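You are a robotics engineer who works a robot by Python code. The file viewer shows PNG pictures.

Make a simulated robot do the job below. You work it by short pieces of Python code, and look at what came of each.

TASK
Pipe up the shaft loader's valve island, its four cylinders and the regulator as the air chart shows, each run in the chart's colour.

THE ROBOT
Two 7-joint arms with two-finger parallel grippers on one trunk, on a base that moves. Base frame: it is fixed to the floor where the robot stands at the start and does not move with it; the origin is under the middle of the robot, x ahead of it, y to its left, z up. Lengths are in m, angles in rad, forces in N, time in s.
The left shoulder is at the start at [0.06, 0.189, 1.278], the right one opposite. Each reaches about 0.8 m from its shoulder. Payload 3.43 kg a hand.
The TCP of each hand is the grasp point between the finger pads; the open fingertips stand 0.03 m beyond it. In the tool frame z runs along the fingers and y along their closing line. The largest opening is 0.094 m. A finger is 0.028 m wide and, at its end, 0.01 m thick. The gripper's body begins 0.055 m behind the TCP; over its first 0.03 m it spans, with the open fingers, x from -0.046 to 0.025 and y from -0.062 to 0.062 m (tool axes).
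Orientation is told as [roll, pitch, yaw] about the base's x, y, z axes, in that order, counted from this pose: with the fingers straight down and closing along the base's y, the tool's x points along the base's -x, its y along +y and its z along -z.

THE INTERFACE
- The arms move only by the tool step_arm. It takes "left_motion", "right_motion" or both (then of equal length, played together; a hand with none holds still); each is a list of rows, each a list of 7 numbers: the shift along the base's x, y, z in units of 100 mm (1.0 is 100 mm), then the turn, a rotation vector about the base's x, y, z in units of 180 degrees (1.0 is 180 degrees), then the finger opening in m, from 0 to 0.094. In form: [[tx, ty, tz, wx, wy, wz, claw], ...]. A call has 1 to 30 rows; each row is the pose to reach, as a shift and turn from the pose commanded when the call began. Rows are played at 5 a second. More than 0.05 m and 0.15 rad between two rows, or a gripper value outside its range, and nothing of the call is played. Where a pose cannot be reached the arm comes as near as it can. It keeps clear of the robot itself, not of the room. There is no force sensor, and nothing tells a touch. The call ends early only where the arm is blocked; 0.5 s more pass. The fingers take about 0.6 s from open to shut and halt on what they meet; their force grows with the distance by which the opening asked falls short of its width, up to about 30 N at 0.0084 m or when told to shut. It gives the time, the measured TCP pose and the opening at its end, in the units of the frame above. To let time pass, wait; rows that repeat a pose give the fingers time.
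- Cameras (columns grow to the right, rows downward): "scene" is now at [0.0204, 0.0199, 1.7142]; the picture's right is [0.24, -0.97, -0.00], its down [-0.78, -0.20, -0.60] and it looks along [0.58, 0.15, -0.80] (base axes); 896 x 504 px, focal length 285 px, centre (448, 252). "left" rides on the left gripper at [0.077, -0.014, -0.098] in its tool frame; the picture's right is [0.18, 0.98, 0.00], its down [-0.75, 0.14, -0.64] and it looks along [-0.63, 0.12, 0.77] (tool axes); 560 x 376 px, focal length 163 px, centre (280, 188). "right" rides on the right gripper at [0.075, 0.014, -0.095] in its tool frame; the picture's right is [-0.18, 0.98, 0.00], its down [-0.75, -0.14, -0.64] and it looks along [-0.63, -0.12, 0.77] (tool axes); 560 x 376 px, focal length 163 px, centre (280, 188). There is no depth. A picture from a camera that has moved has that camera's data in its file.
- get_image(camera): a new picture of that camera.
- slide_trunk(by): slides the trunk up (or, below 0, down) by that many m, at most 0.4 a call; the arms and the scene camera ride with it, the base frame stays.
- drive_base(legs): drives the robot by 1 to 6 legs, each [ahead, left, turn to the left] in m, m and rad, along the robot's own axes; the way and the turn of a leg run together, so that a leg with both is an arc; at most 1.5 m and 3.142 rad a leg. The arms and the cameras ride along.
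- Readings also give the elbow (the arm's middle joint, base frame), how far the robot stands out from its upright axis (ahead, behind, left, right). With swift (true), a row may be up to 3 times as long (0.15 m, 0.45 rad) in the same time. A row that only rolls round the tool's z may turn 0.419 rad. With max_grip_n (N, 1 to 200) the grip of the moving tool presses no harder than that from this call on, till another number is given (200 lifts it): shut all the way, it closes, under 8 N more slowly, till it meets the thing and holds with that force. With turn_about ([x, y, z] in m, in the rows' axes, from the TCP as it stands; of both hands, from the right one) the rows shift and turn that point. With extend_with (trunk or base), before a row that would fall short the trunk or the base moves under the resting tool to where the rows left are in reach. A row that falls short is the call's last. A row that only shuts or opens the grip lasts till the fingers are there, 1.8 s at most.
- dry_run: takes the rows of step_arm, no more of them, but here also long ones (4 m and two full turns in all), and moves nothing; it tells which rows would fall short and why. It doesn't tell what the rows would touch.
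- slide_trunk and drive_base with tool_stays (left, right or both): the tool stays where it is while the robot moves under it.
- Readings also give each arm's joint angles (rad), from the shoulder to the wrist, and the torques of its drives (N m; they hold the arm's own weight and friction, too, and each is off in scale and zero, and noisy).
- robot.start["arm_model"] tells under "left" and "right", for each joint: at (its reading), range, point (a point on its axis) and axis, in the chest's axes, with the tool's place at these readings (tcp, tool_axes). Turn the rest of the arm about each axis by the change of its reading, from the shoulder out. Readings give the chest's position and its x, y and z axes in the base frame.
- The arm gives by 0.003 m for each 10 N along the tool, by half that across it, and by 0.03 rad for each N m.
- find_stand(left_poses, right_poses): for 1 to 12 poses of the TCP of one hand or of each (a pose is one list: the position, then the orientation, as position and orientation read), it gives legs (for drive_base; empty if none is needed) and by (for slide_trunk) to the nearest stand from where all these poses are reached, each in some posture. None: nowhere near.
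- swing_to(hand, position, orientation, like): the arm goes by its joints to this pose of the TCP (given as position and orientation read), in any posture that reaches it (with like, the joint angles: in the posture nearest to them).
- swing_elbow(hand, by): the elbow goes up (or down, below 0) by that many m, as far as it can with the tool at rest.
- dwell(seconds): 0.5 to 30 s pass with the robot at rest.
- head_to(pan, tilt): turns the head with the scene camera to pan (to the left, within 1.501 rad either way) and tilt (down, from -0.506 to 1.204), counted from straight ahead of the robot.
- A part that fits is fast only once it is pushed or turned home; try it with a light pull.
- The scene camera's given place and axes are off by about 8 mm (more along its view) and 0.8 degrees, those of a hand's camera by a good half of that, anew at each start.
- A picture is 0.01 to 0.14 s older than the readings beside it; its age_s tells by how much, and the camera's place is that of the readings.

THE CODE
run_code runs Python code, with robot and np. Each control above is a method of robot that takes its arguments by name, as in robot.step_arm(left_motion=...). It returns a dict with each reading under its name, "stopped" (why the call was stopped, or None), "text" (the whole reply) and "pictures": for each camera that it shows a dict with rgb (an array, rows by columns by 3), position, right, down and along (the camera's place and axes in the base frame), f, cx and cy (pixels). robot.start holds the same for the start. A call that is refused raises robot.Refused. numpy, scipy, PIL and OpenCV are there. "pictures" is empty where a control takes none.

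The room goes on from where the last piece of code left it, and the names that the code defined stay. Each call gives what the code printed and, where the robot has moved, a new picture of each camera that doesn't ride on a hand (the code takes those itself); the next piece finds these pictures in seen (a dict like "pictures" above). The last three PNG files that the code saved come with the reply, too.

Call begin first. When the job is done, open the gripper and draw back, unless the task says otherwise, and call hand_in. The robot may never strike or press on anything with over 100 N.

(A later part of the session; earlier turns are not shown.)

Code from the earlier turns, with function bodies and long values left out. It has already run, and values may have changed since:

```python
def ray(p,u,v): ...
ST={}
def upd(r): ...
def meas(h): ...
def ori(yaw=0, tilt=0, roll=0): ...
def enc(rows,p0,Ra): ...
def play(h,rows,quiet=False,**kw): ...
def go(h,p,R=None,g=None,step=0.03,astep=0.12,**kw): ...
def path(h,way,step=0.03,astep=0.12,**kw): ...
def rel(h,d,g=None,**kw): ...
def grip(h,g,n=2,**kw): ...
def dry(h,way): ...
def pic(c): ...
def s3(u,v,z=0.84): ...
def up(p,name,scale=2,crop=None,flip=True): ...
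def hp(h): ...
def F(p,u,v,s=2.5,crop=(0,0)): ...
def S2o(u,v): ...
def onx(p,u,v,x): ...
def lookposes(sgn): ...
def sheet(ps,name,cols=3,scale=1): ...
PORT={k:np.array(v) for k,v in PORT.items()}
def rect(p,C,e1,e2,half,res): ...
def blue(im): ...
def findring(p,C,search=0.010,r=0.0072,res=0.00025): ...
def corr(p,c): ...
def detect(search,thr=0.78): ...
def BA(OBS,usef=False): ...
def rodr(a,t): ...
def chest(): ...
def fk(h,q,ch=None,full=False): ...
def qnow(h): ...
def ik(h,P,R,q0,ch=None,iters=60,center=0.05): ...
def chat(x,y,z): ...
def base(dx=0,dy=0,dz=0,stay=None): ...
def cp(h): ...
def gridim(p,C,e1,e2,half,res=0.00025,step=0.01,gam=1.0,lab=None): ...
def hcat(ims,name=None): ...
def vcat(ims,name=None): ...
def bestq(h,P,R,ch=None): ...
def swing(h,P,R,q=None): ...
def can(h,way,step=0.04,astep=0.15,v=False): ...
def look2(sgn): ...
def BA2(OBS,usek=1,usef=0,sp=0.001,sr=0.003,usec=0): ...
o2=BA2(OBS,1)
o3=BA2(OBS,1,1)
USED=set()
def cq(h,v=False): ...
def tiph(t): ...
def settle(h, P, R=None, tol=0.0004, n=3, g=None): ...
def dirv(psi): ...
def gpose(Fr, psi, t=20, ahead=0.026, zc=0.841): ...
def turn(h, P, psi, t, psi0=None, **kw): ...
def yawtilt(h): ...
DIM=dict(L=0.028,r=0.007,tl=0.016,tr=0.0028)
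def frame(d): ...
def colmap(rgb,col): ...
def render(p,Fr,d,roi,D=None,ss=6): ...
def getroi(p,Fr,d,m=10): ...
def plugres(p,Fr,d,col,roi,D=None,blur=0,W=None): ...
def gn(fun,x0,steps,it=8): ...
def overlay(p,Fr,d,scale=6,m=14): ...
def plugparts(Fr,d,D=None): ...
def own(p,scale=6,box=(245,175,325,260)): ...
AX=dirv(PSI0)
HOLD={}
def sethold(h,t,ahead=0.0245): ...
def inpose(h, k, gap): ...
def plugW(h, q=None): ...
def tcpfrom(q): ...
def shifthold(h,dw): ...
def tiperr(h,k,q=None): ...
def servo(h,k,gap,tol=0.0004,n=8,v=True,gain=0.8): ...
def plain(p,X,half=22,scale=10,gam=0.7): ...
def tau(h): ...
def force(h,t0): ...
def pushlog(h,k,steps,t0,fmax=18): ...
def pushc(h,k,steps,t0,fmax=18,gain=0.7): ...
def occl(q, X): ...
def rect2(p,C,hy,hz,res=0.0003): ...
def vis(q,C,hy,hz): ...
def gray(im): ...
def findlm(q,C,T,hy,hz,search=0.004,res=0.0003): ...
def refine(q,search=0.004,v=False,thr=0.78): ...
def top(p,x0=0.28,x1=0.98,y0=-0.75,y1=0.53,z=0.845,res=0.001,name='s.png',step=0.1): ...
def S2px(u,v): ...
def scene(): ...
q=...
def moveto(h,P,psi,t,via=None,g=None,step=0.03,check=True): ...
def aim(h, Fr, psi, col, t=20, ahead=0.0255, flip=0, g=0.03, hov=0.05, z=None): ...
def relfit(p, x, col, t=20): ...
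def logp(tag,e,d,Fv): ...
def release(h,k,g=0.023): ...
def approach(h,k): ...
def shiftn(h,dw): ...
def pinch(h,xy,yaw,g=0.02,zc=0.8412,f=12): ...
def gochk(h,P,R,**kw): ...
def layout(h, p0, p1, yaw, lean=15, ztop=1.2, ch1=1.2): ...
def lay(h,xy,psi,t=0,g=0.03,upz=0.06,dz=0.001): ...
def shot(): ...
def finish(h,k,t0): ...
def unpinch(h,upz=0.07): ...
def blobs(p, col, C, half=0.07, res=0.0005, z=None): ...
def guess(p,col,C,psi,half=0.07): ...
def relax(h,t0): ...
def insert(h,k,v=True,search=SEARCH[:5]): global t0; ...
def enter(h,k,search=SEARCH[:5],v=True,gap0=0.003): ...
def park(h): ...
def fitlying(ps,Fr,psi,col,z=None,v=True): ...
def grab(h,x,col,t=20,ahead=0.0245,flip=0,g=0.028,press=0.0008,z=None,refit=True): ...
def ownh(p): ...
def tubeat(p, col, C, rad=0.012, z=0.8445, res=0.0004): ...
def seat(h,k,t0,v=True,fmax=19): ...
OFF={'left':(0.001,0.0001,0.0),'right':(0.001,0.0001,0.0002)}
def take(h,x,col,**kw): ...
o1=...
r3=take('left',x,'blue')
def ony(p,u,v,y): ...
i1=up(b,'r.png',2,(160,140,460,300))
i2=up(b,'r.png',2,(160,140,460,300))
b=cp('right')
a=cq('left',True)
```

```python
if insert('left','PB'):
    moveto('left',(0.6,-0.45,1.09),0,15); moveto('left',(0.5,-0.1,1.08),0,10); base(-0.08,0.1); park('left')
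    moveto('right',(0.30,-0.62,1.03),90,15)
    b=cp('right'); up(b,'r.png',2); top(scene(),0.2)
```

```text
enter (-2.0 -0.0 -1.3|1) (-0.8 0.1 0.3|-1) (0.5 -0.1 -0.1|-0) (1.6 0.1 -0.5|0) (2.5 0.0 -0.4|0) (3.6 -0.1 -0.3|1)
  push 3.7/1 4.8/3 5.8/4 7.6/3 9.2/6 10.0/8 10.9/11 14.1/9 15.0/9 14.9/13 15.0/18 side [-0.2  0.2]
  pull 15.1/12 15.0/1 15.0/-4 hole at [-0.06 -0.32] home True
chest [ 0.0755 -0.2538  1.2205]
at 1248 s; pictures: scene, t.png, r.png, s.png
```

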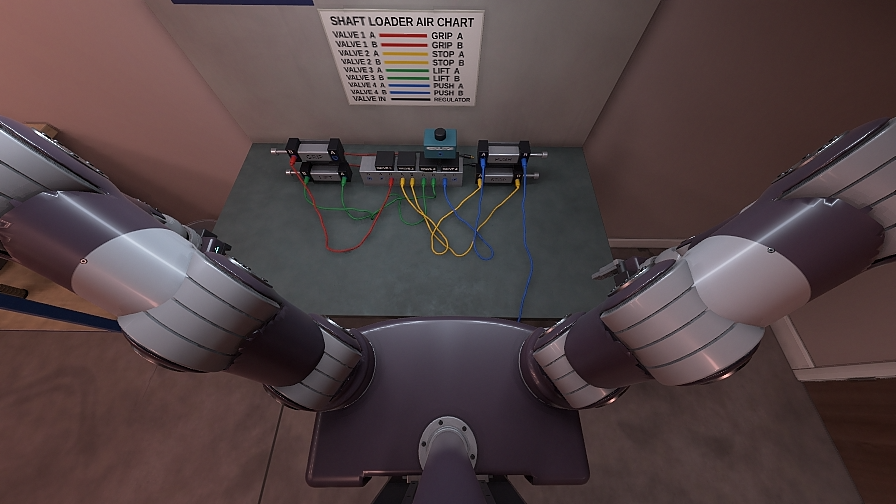

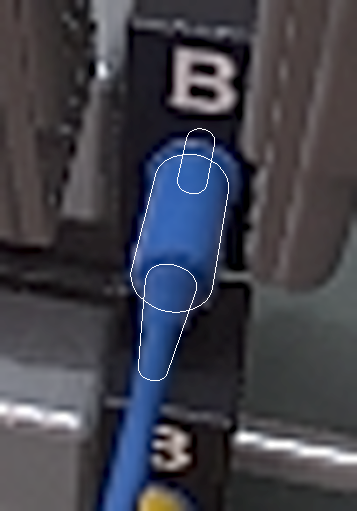

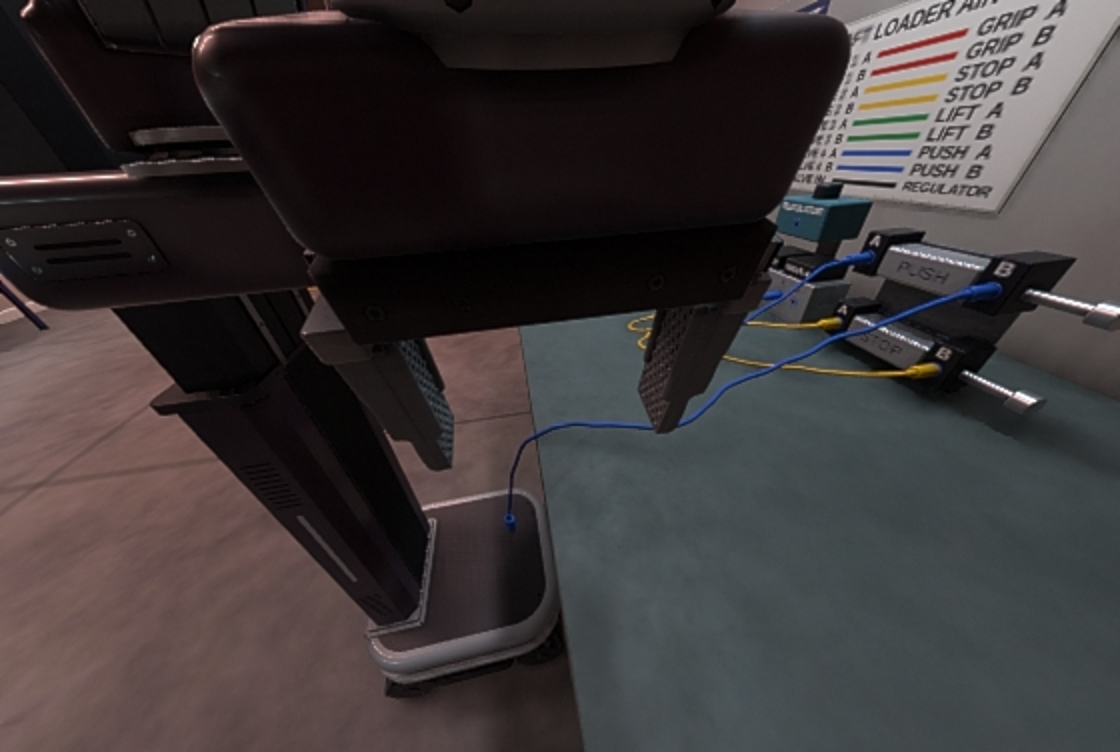

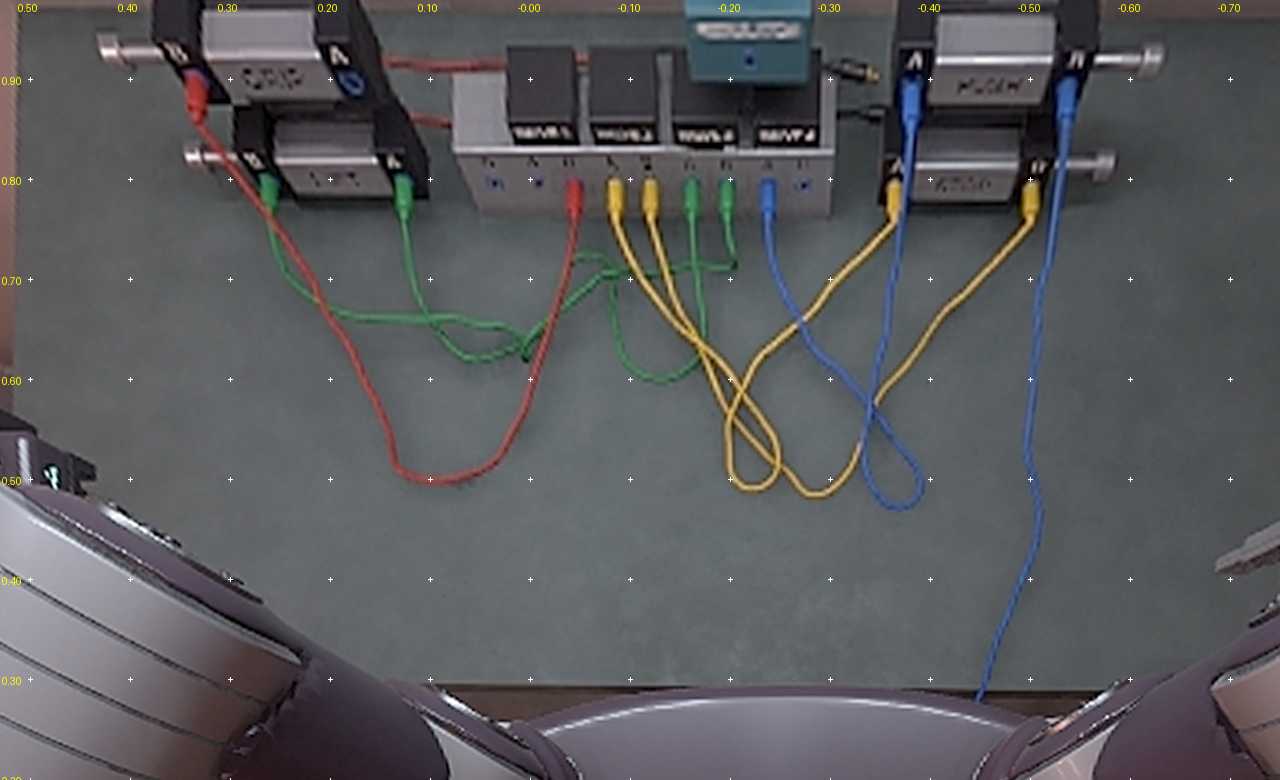

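```python
base(-0.08)
moveto('right',(0.345,-0.47,0.95),-20,0,g=0.02)
b=cp('right'); c,ang=tubeat(b,'blue',np.array([0.335,-0.468])); print(qnow('right'))
assert np.linalg.norm(c-[0.335,-0.468])<0.01
pinch('right',c,ang,g=0.022)
moveto('right',(0.37,-0.47,1.08),ang,0,step=0.012)
moveto('right',(0.42,-0.42,1.09),-90,0,step=0.012)
robot.dwell(seconds=2)
up(cp('right'),'r.png',2); top(scene(),0.2)
```

```text
chest [-0.008  -0.2541  1.2211]
tube at [ 0.3356 -0.4661] -16 thick [2.1 6.8]
[ 0.119  0.874 -0.173  2.417  0.422  0.014 -0.175]
pinch gap 0.0046
at 1269 s; pictures: scene, r.png, s.png
```

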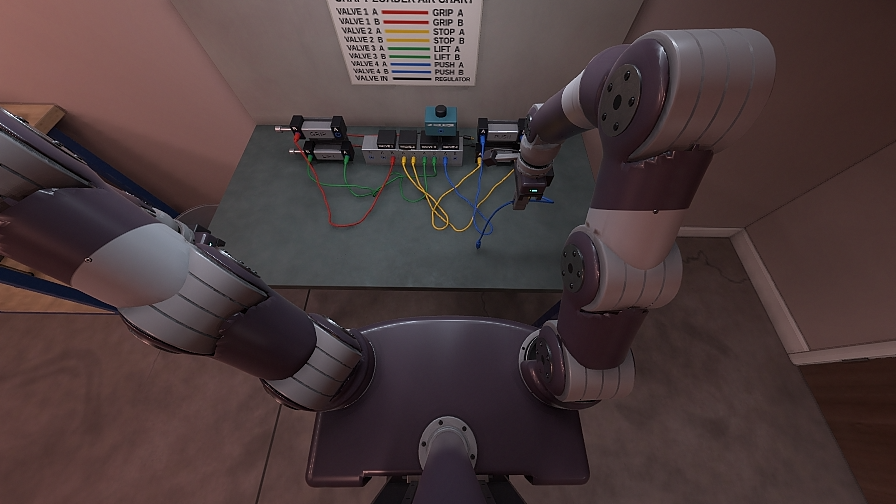

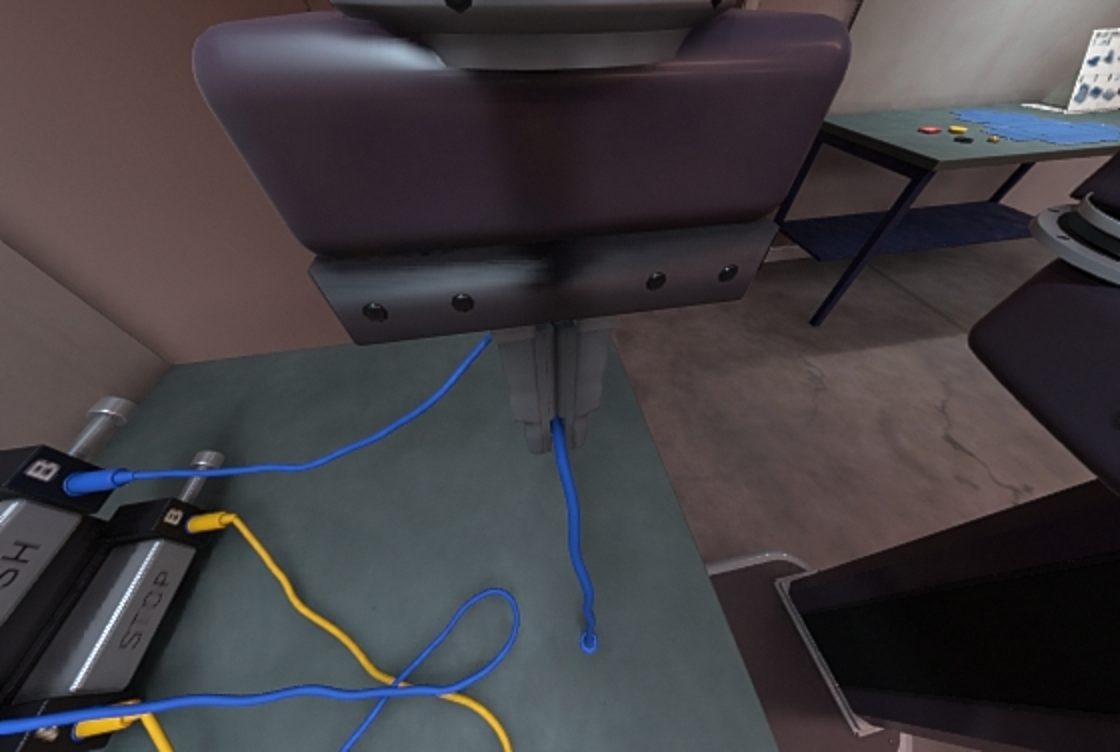

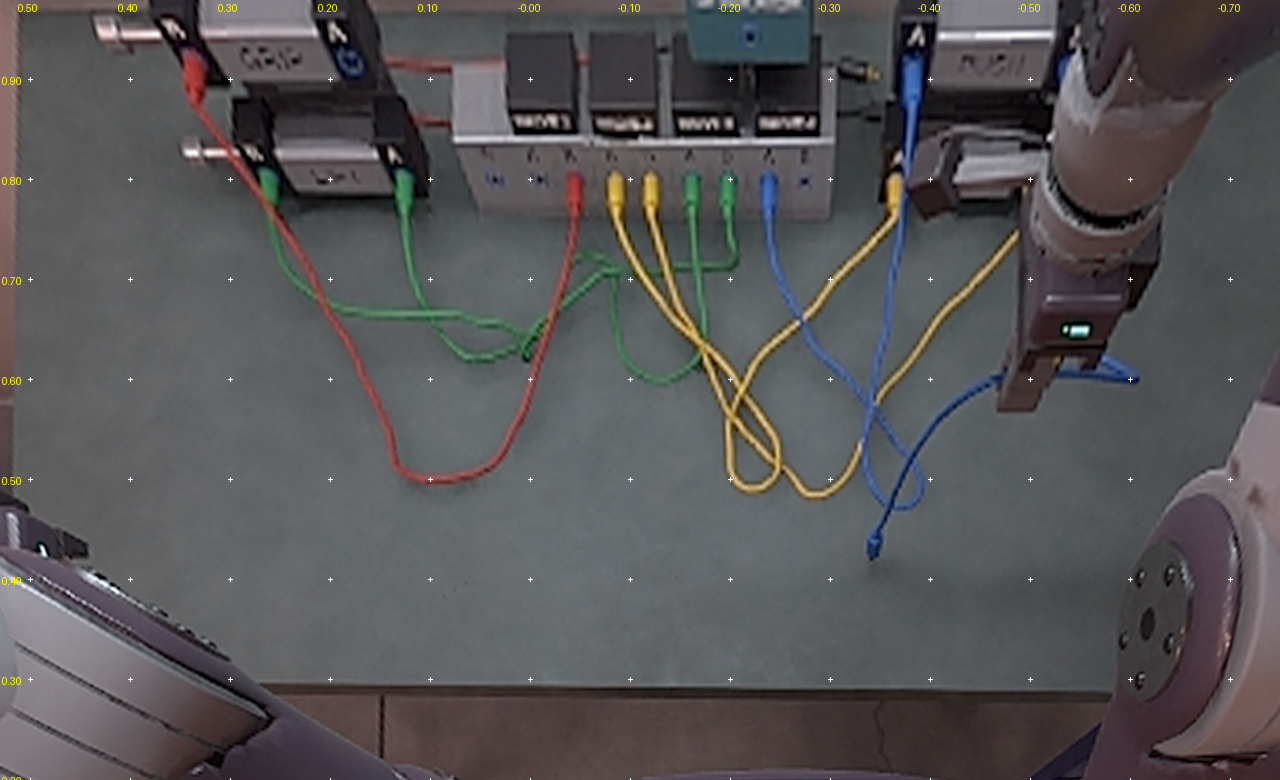

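```python
moveto('right',(0.405,-0.35,1.085),-90,0,step=0.01)
moveto('right',(0.405,-0.36,1.055),-90,0,step=0.008)
moveto('right',(0.405,-0.43,1.01),-90,0,step=0.008)
moveto('right',(0.405,-0.49,0.94),-90,0,step=0.01)
moveto('right',(0.405,-0.52,0.88),-90,0,step=0.01)
top(scene(),0.2)
```

```text
at 1281 s; pictures: scene, s.png
```

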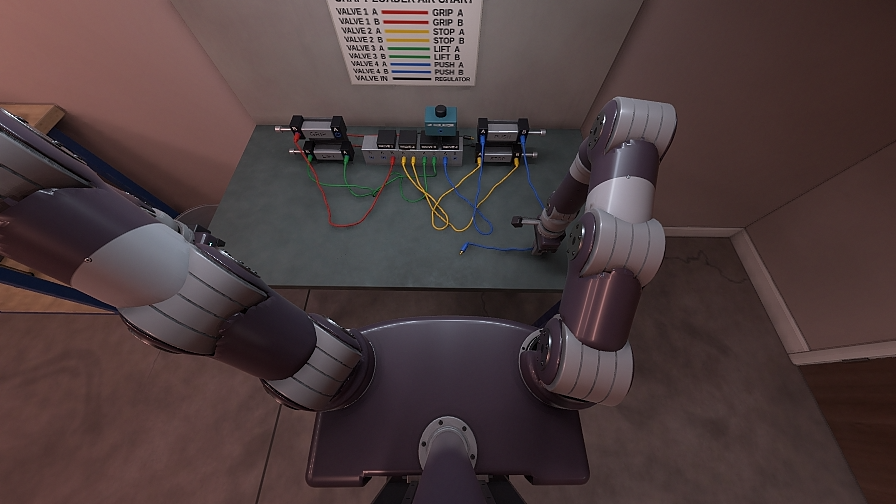

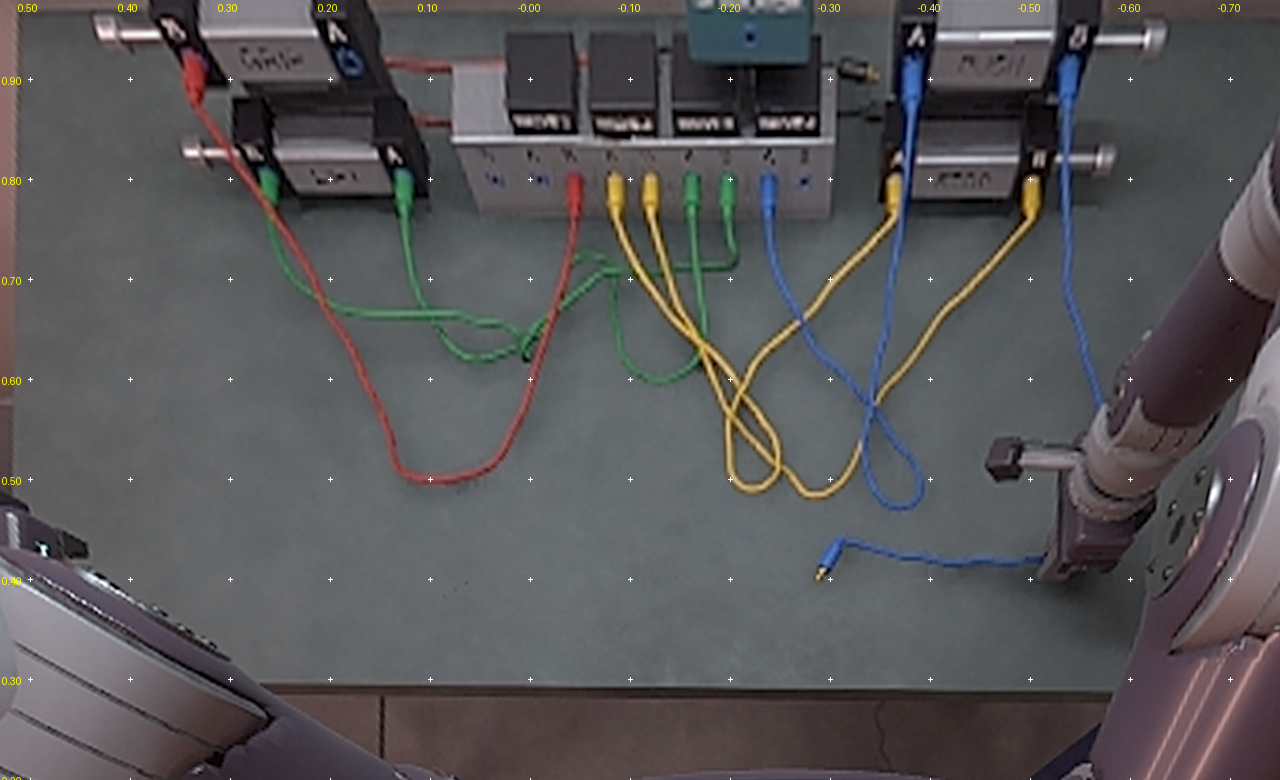

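```python
unpinch('right')
moveto('right',(0.40,-0.62,1.05),0,0); base(0.08)
top(scene(),0.2)
```

```text
chest [ 0.0804 -0.2517  1.2024]
at 1290 s; pictures: scene, s.png
```

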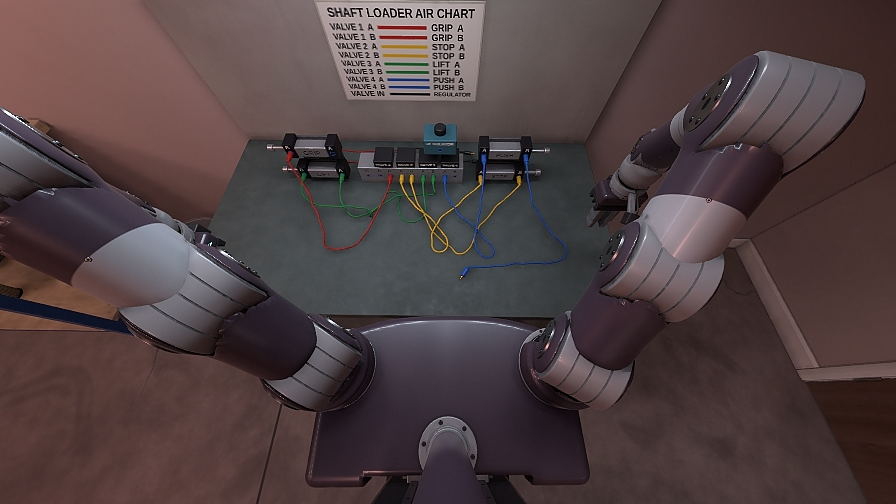

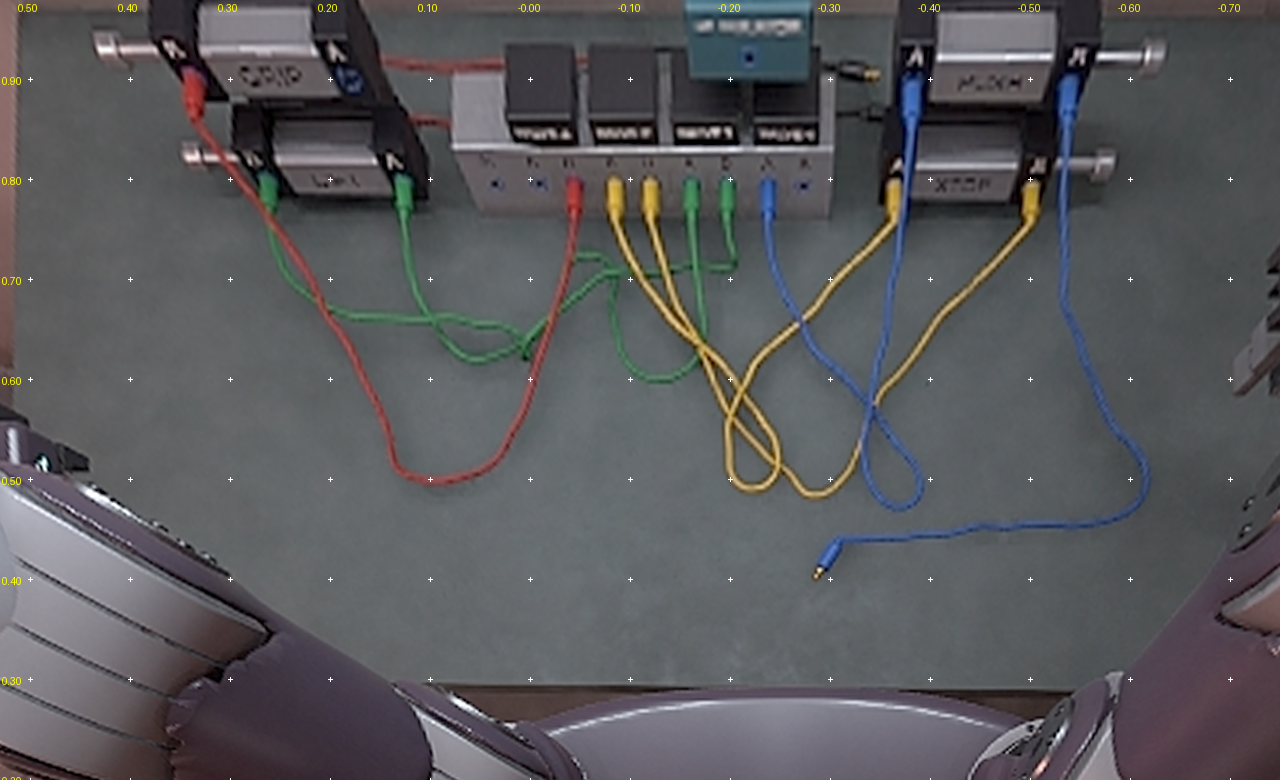

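```python
import inspect
p=scene()
up(p,'a.png',1.6) 
top(p,0.25,1.0,-0.8,0.55,0.848,0.0012,'s.png')
print(chest(), meas('left'), meas('right'))
```

```text
(array([ 0.0804, -0.2517,  1.2024]), array([[ 0.9999, -0.0142,  0.0034],
       [ 0.0142,  0.9999,  0.0004],
       [-0.0034, -0.0003,  1.    ]])) (array([0.3512, 0.2493, 1.0603]), array([[-0.9965,  0.0003,  0.0839],
       [ 0.    ,  1.    , -0.003 ],
       [-0.0839, -0.003 , -0.9965]])) (array([ 0.4883, -0.6199,  1.0496]), array([[-1.    , -0.0001,  0.005 ],
       [ 0.    ,  0.9999,  0.013 ],
       [-0.005 ,  0.013 , -0.9999]]))
at 1290 s; pictures: a.png, s.png
```

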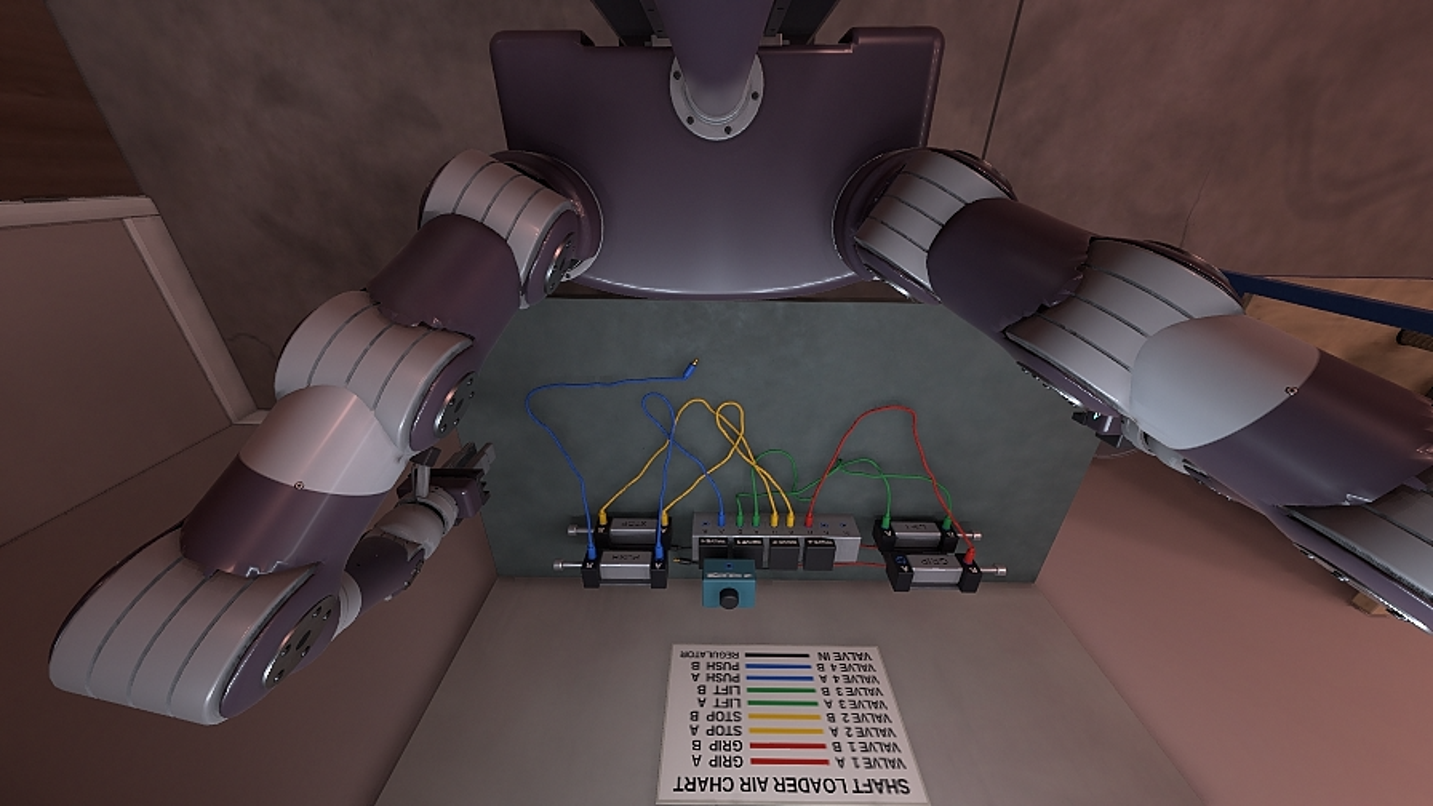

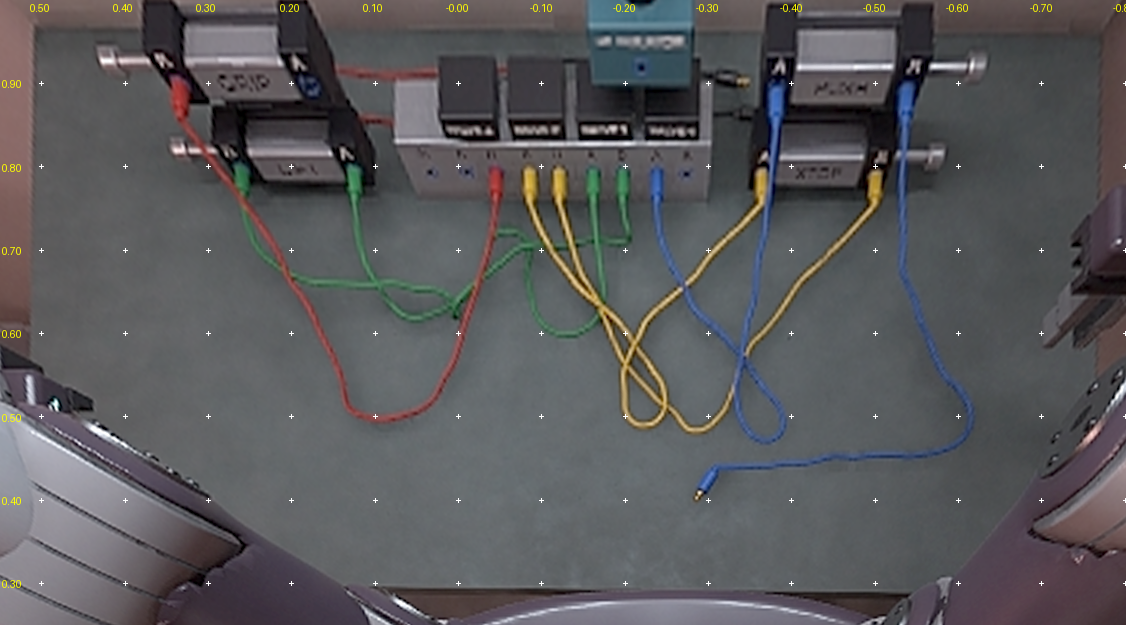

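```python
print(qnow('right'))
moveto('right',(0.45,-0.45,1.0),60,5,g=0.028)
moveto('right',(0.44,-0.31,0.97),146,10,g=0.028)
x,a=aim('right',(0.412,-0.293),146,'blue')
print(x, qnow('right'))
overlay(a,x[:2],x[2]) if False else None
hcat([own(a)],'t.png')
```

```text
[ 0.504  0.6   -0.059  1.962  0.024  0.639 -0.508]
fit [  0.4105  -0.2931 146.9437] rms 0.084
[  0.4105  -0.2931 146.9437] [-0.244  0.709  0.346  1.84   0.517  0.541 -2.775]
at 1298 s; pictures: scene, t.png
```

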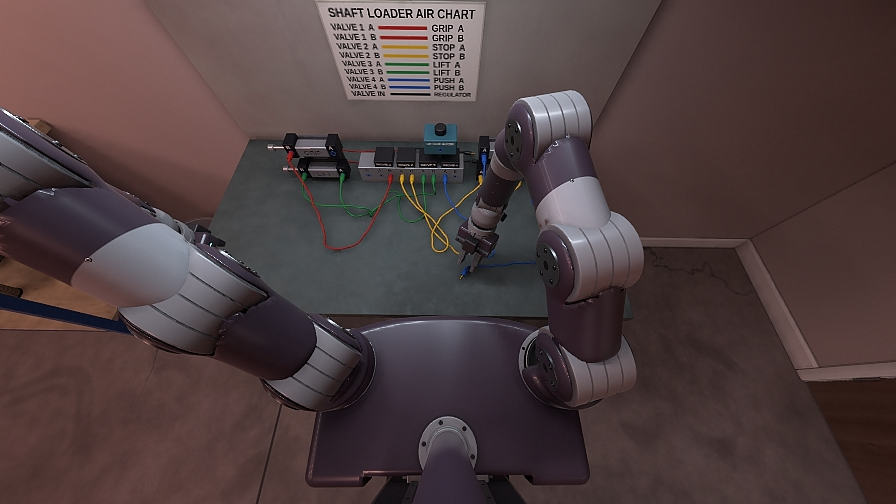

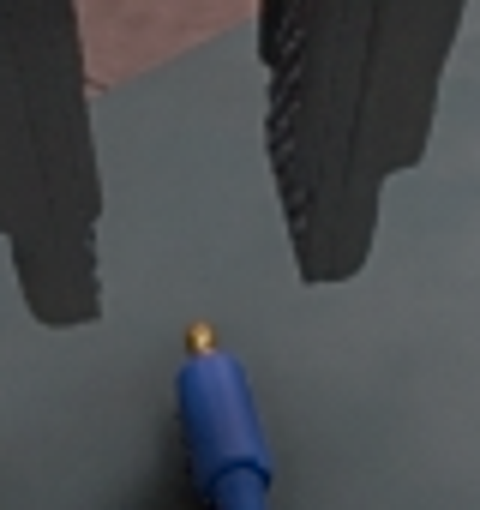

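```python
r3=take('right',x,'blue')
hcat([own(q) for q in r3],'t.png')
moveto('right',(0.44,-0.32,0.95),146,20)
moveto('right',(0.48,-0.33,0.97),70,20)
moveto('right',(0.55,-0.31,0.97),0,20)
base(0.07)
print(meas('right')[0], ST['right_finger_gap'])
p=scene(); top(p,0.25,1.0,-0.8,0.55,0.848,0.0012,'s.png')
```

```text
fit [  0.4084  -0.2932 147.7791] rms 0.06
grab dz 0.7 Fz -2.4 gap 0.0123
rel [0.0258 0.0005 1.1956]
chest [ 0.1474 -0.2501  1.2026]
[ 0.6176 -0.3084  0.9699] 0.0123
at 1312 s; pictures: scene, t.png, s.png
```

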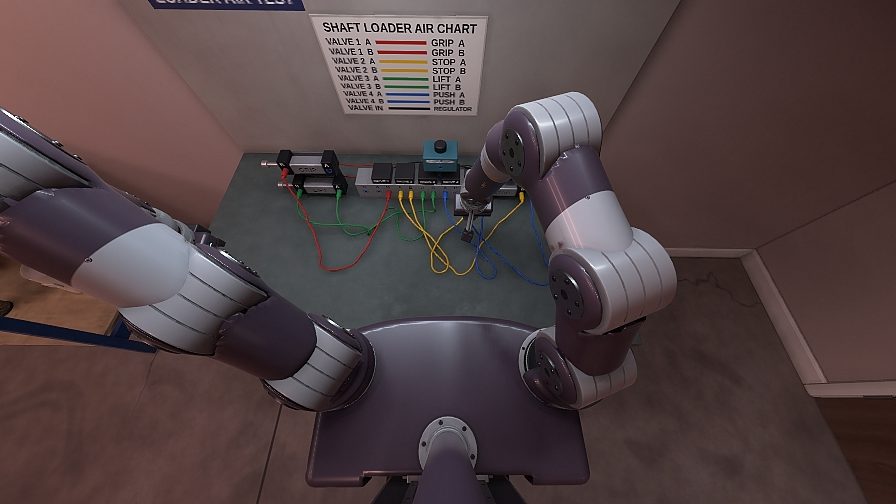

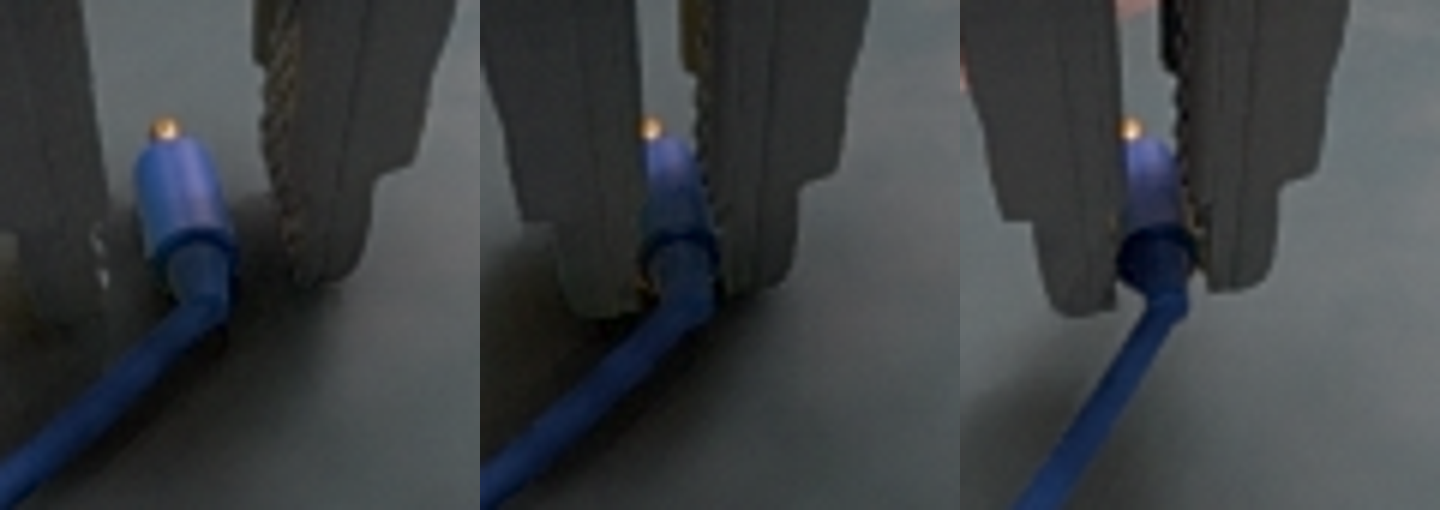

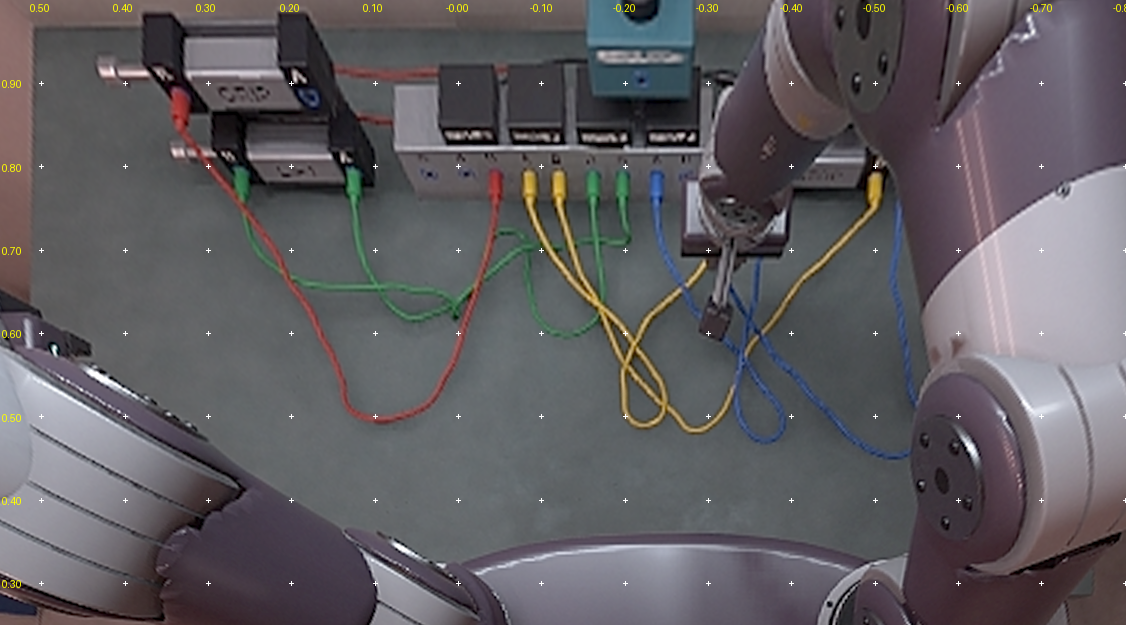

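```python
moveto('right',(0.66,-0.275,0.95),0,20)
approach('right','4B')
a=cp('right'); hcat([own(a)],'t.png'); up(a,'a.png',2)
```

```text
q [-0.347  1.037  0.131  1.449  2.588 -0.229 -2.253] tip [-10.   -1.9  -1.8]
at 1314 s; pictures: scene, t.png, a.png
```

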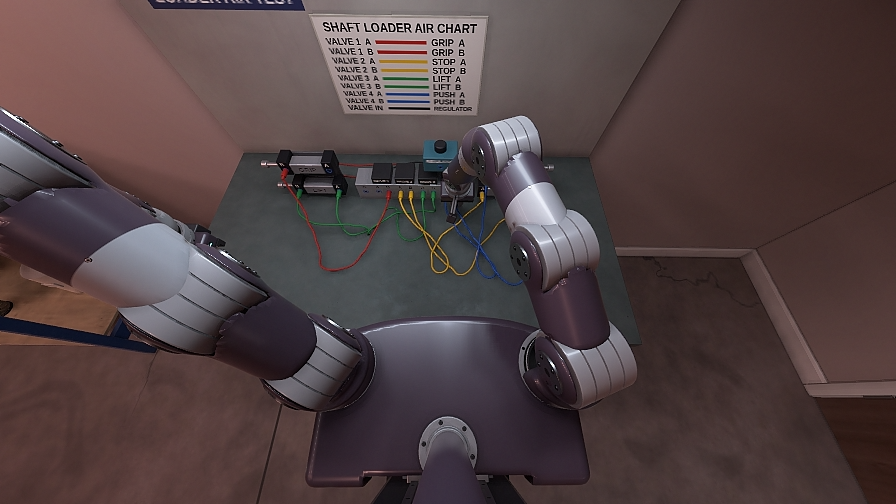

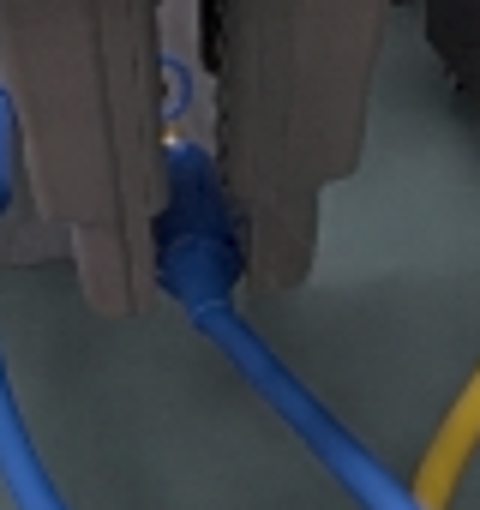

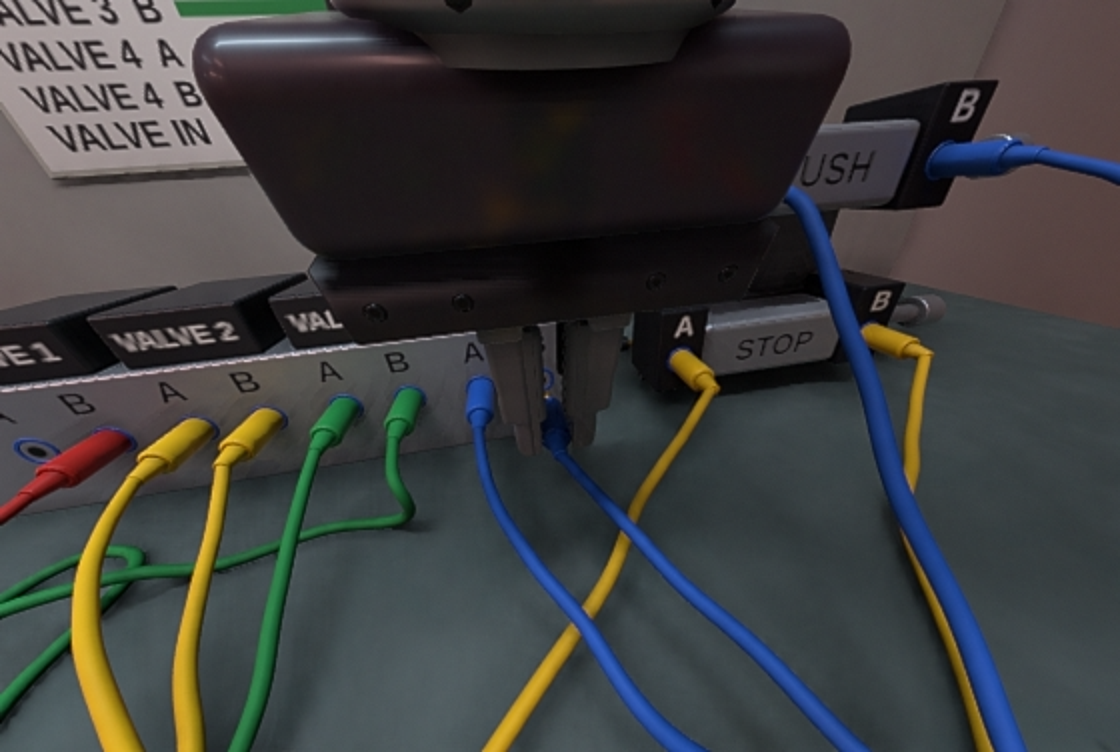

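```python
ok=insert('right','4B'); print(ok, qnow('right'))
```

```text
enter (-2.8 0.4 1.4|-1) (-0.9 0.1 -0.1|-0) (0.0 -1.0 0.2|0) (1.1 -0.1 0.2|0) (1.7 -0.7 0.3|1) (3.5 0.0 0.8|1)
  push 3.8/1 5.1/4 7.5/3 8.5/4 9.2/5 10.1/8 11.1/11 14.1/9 15.6/10 15.6/18 15.7/16 15.8/25 side [ 0.4 -1.7]
  pull 15.8/9 15.8/2 15.7/-2 15.7/-8 hole at [0.09 0.45] home True
True [-0.353  0.946  0.089  1.518  2.681 -0.288 -2.346]
at 1331 s; pictures: scene, t.png
```

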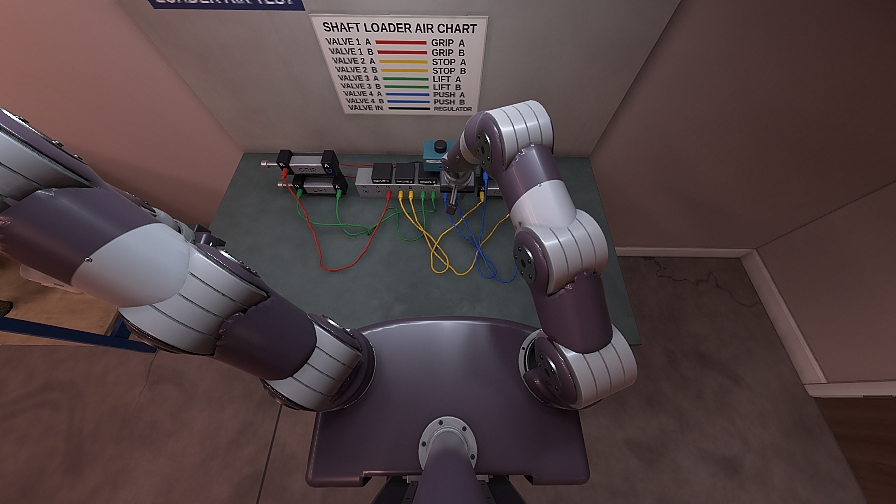

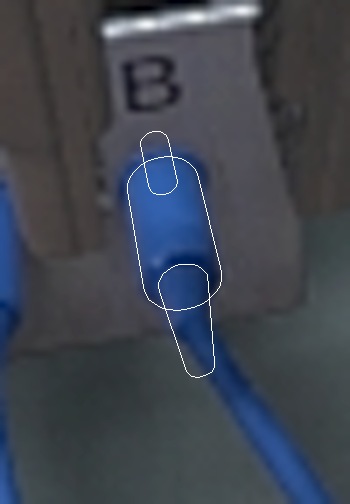

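```python
print(PORT, OFF, USED, HOLD)
moveto('right',(0.62,-0.29,0.98),0,12)
```

```text
{'IN': array([0.765 , 0.0244, 0.88  ]), '1A': array([ 0.7647, -0.0187,  0.88  ]), '1B': array([ 0.7645, -0.0528,  0.8801]), '2A': array([ 0.7642, -0.0918,  0.8801]), '2B': array([ 0.764 , -0.1258,  0.8802]), '3A': array([ 0.7637, -0.1649,  0.8802]), '3B': array([ 0.7635, -0.1989,  0.8802]), '4A': array([ 0.7632, -0.2379,  0.8802]), '4B': array([ 0.763 , -0.272 ,  0.8803]), 'LA': array([0.7652, 0.1114, 0.8799]), 'LB': array([0.7659, 0.2414, 0.8798]), 'GA': array([0.7654, 0.1115, 0.9752]), 'GB': array([0.7661, 0.2414, 0.9751]), 'SA': array([ 0.7621, -0.359 ,  0.8804]), 'SB': array([ 0.761 , -0.4886,  0.8809]), 'PA': array([ 0.7621, -0.359 ,  0.9754]), 'PB': array([ 0.761 , -0.4886,  0.9756]), 'REG': array([ 0.7632, -0.224 ,  0.9951])} {'left': (0.001, 0.0001, 0.0), 'right': (0.001, 0.0001, 0.0002)} {'2A', '1B', 'SB', 'LB', '4A', '2B', '4B', '3A', 'PB', 'PA', 'GB', 'SA', 'LA', '3B'} {'left': (array([-0.0149,  0.0001,  0.0327]), array([-0.9397,  0.    ,  0.342 ]), 20), 'right': (array([-0.0156,  0.0001,  0.0328]), array([-0.9397,  0.    ,  0.342 ]), 20)}
at 1332 s; pictures: scene
```

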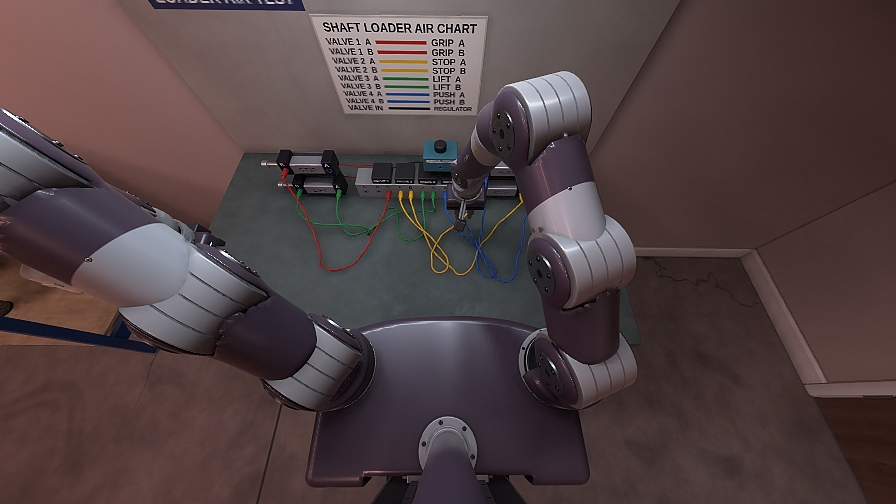

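```python
print(DIM)
a=cq('right',True); up(a,'a.png',2)
```

```text
{'L': 0.026, 'r': 0.0067, 'tl': 0.014, 'tr': 0.0027}
marks ['IN', 't1A', 't1B', 'V1'] dpos mm [0.1 0.2 0.5] drot [-0.5 -0.  -0.1] res 1.1
at 1332 s; pictures: a.png
```

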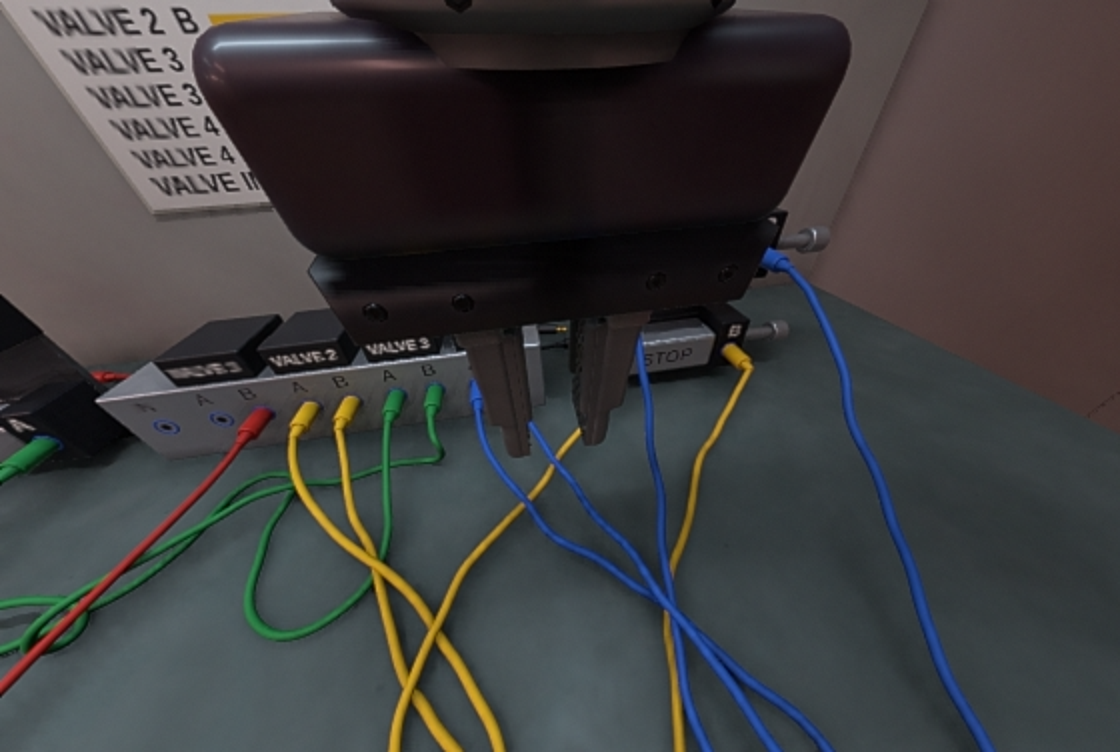

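```python
h='right'
P,R=inpose(h,'PA',-0.0145)
moveto(h,(0.62,-0.29,1.06),0,12)
moveto(h,P+[-0.028,0,0.045],0,20,g=0.025)
q=cq(h,True); o1=overlay(q,PORT['PA'],AX,7,18); o2=overlay(q,PORT['PB'],AX,7,18)
gochk(h,P+[-0.008,0,0.025],R,step=0.01)
q=cq(h,True); o3=overlay(q,PORT['PA'],AX,7,18); o4=overlay(q,PORT['PB'],AX,7,18)
hcat([o1,o2,o3,o4],'t.png'); up(q,'a.png',2); print(tiperr(h,'PA',q)[0], qnow(h))
```

```text
right hand would fall short: row 1, 2 (row 1: joint 5 at its end (1 is at the shoulder); short by 0.028 m and 0.0 rad; another posture of the arm reaches the last pose; with extend_with the robot looks for a place from which the rows are in reach)
Traceback (most recent call last):
  File "code127", line 3, in <module>
    moveto(h,(0.62,-0.29,1.06),0,12)
    ~~~~~~^^^^^^^^^^^^^^^^^^^^^^^^^^
  File "code39", line 5, in moveto
    if check and not can(h,w,v=True): raise RuntimeError('no reach')
                                      ^^^^^^^^^^^^^^^^^^^^^^^^^^^^^^
RuntimeError: no reach
at 1332 s; pictures: scene
```

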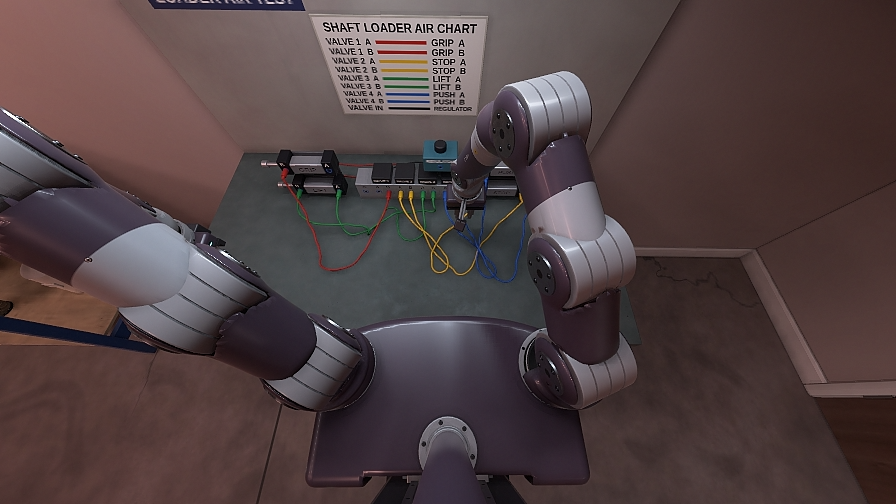

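```python
print(qnow('right'), meas('right')[0])
print([ (j['range']) for j in robot.start['arm_model']['right']['joints']] if 'joints' in robot.start['arm_model']['right'] else robot.start['arm_model']['right'])
```

```text
[-0.365  0.696  0.124  1.852  2.871 -0.281 -2.508] [ 0.6194 -0.2908  0.9813]
{'at': [0.50073, 0.30159, 0.26564, 1.90485, 0.00017, 0.66916, -0.50073], 'range': [[-2.25147, 2.25147], [-0.31416, 2.70526], [-0.45379, 1.65806], [0.03491, 2.56563], [-2.86234, 2.86234], [-2.00713, 0.95993], [-3.00197, 3.00197]], 'point': [[0.0583, -0.189, -0.0995], [0.0581, -0.189, 0.0005], [0.0993, -0.2116, 0.1521], [0.1996, -0.2666, 0.2675], [0.2706, -0.3055, 0.2213], [0.371, -0.3602, 0.0772], [0.3711, -0.3602, 0.0072]], 'axis': [[0.0015, 0.0001, -1.0], [0.4801, 0.8772, 0.0008], [0.4801, 0.8772, 0.0008], [0.4801, 0.8772, 0.0008], [0.5456, -0.2979, -0.7834], [0.4802, 0.8772, 0.0009], [0.0018, 0.0, -1.0]], 'slides': [False, False, False, False, False, False, False], 'tcp': [0.3713, -0.3602, -0.1278], 'tool_axes': [[-1.0, 0.0001, -0.0018], [0.0001, 1.0, 0.0], [0.0018, 0.0, -1.0]]}
at 1332 s; pictures: none, as the robot has not moved
```

```python
h='right'
base(dz=0.15)
swing(h,(0.58,-0.36,1.20),ori(0,8))
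base(dz=-0.12)
print(meas('left')[0],meas('right')[0])
```

```text
chest [ 0.1477 -0.2494  1.3524]
plan [-0.21  0.28  0.41  1.86 -0.07  0.46  0.28] 0.0 0.5
right [ 0.5805 -0.3594  1.2011] [-0.209  0.356  0.232  1.976 -0.065  0.438  0.284]
chest [ 0.1466 -0.2496  1.234 ]
[0.4184 0.2525 1.0902] [ 0.5805 -0.359   1.0812]
at 1340 s; pictures: scene
```

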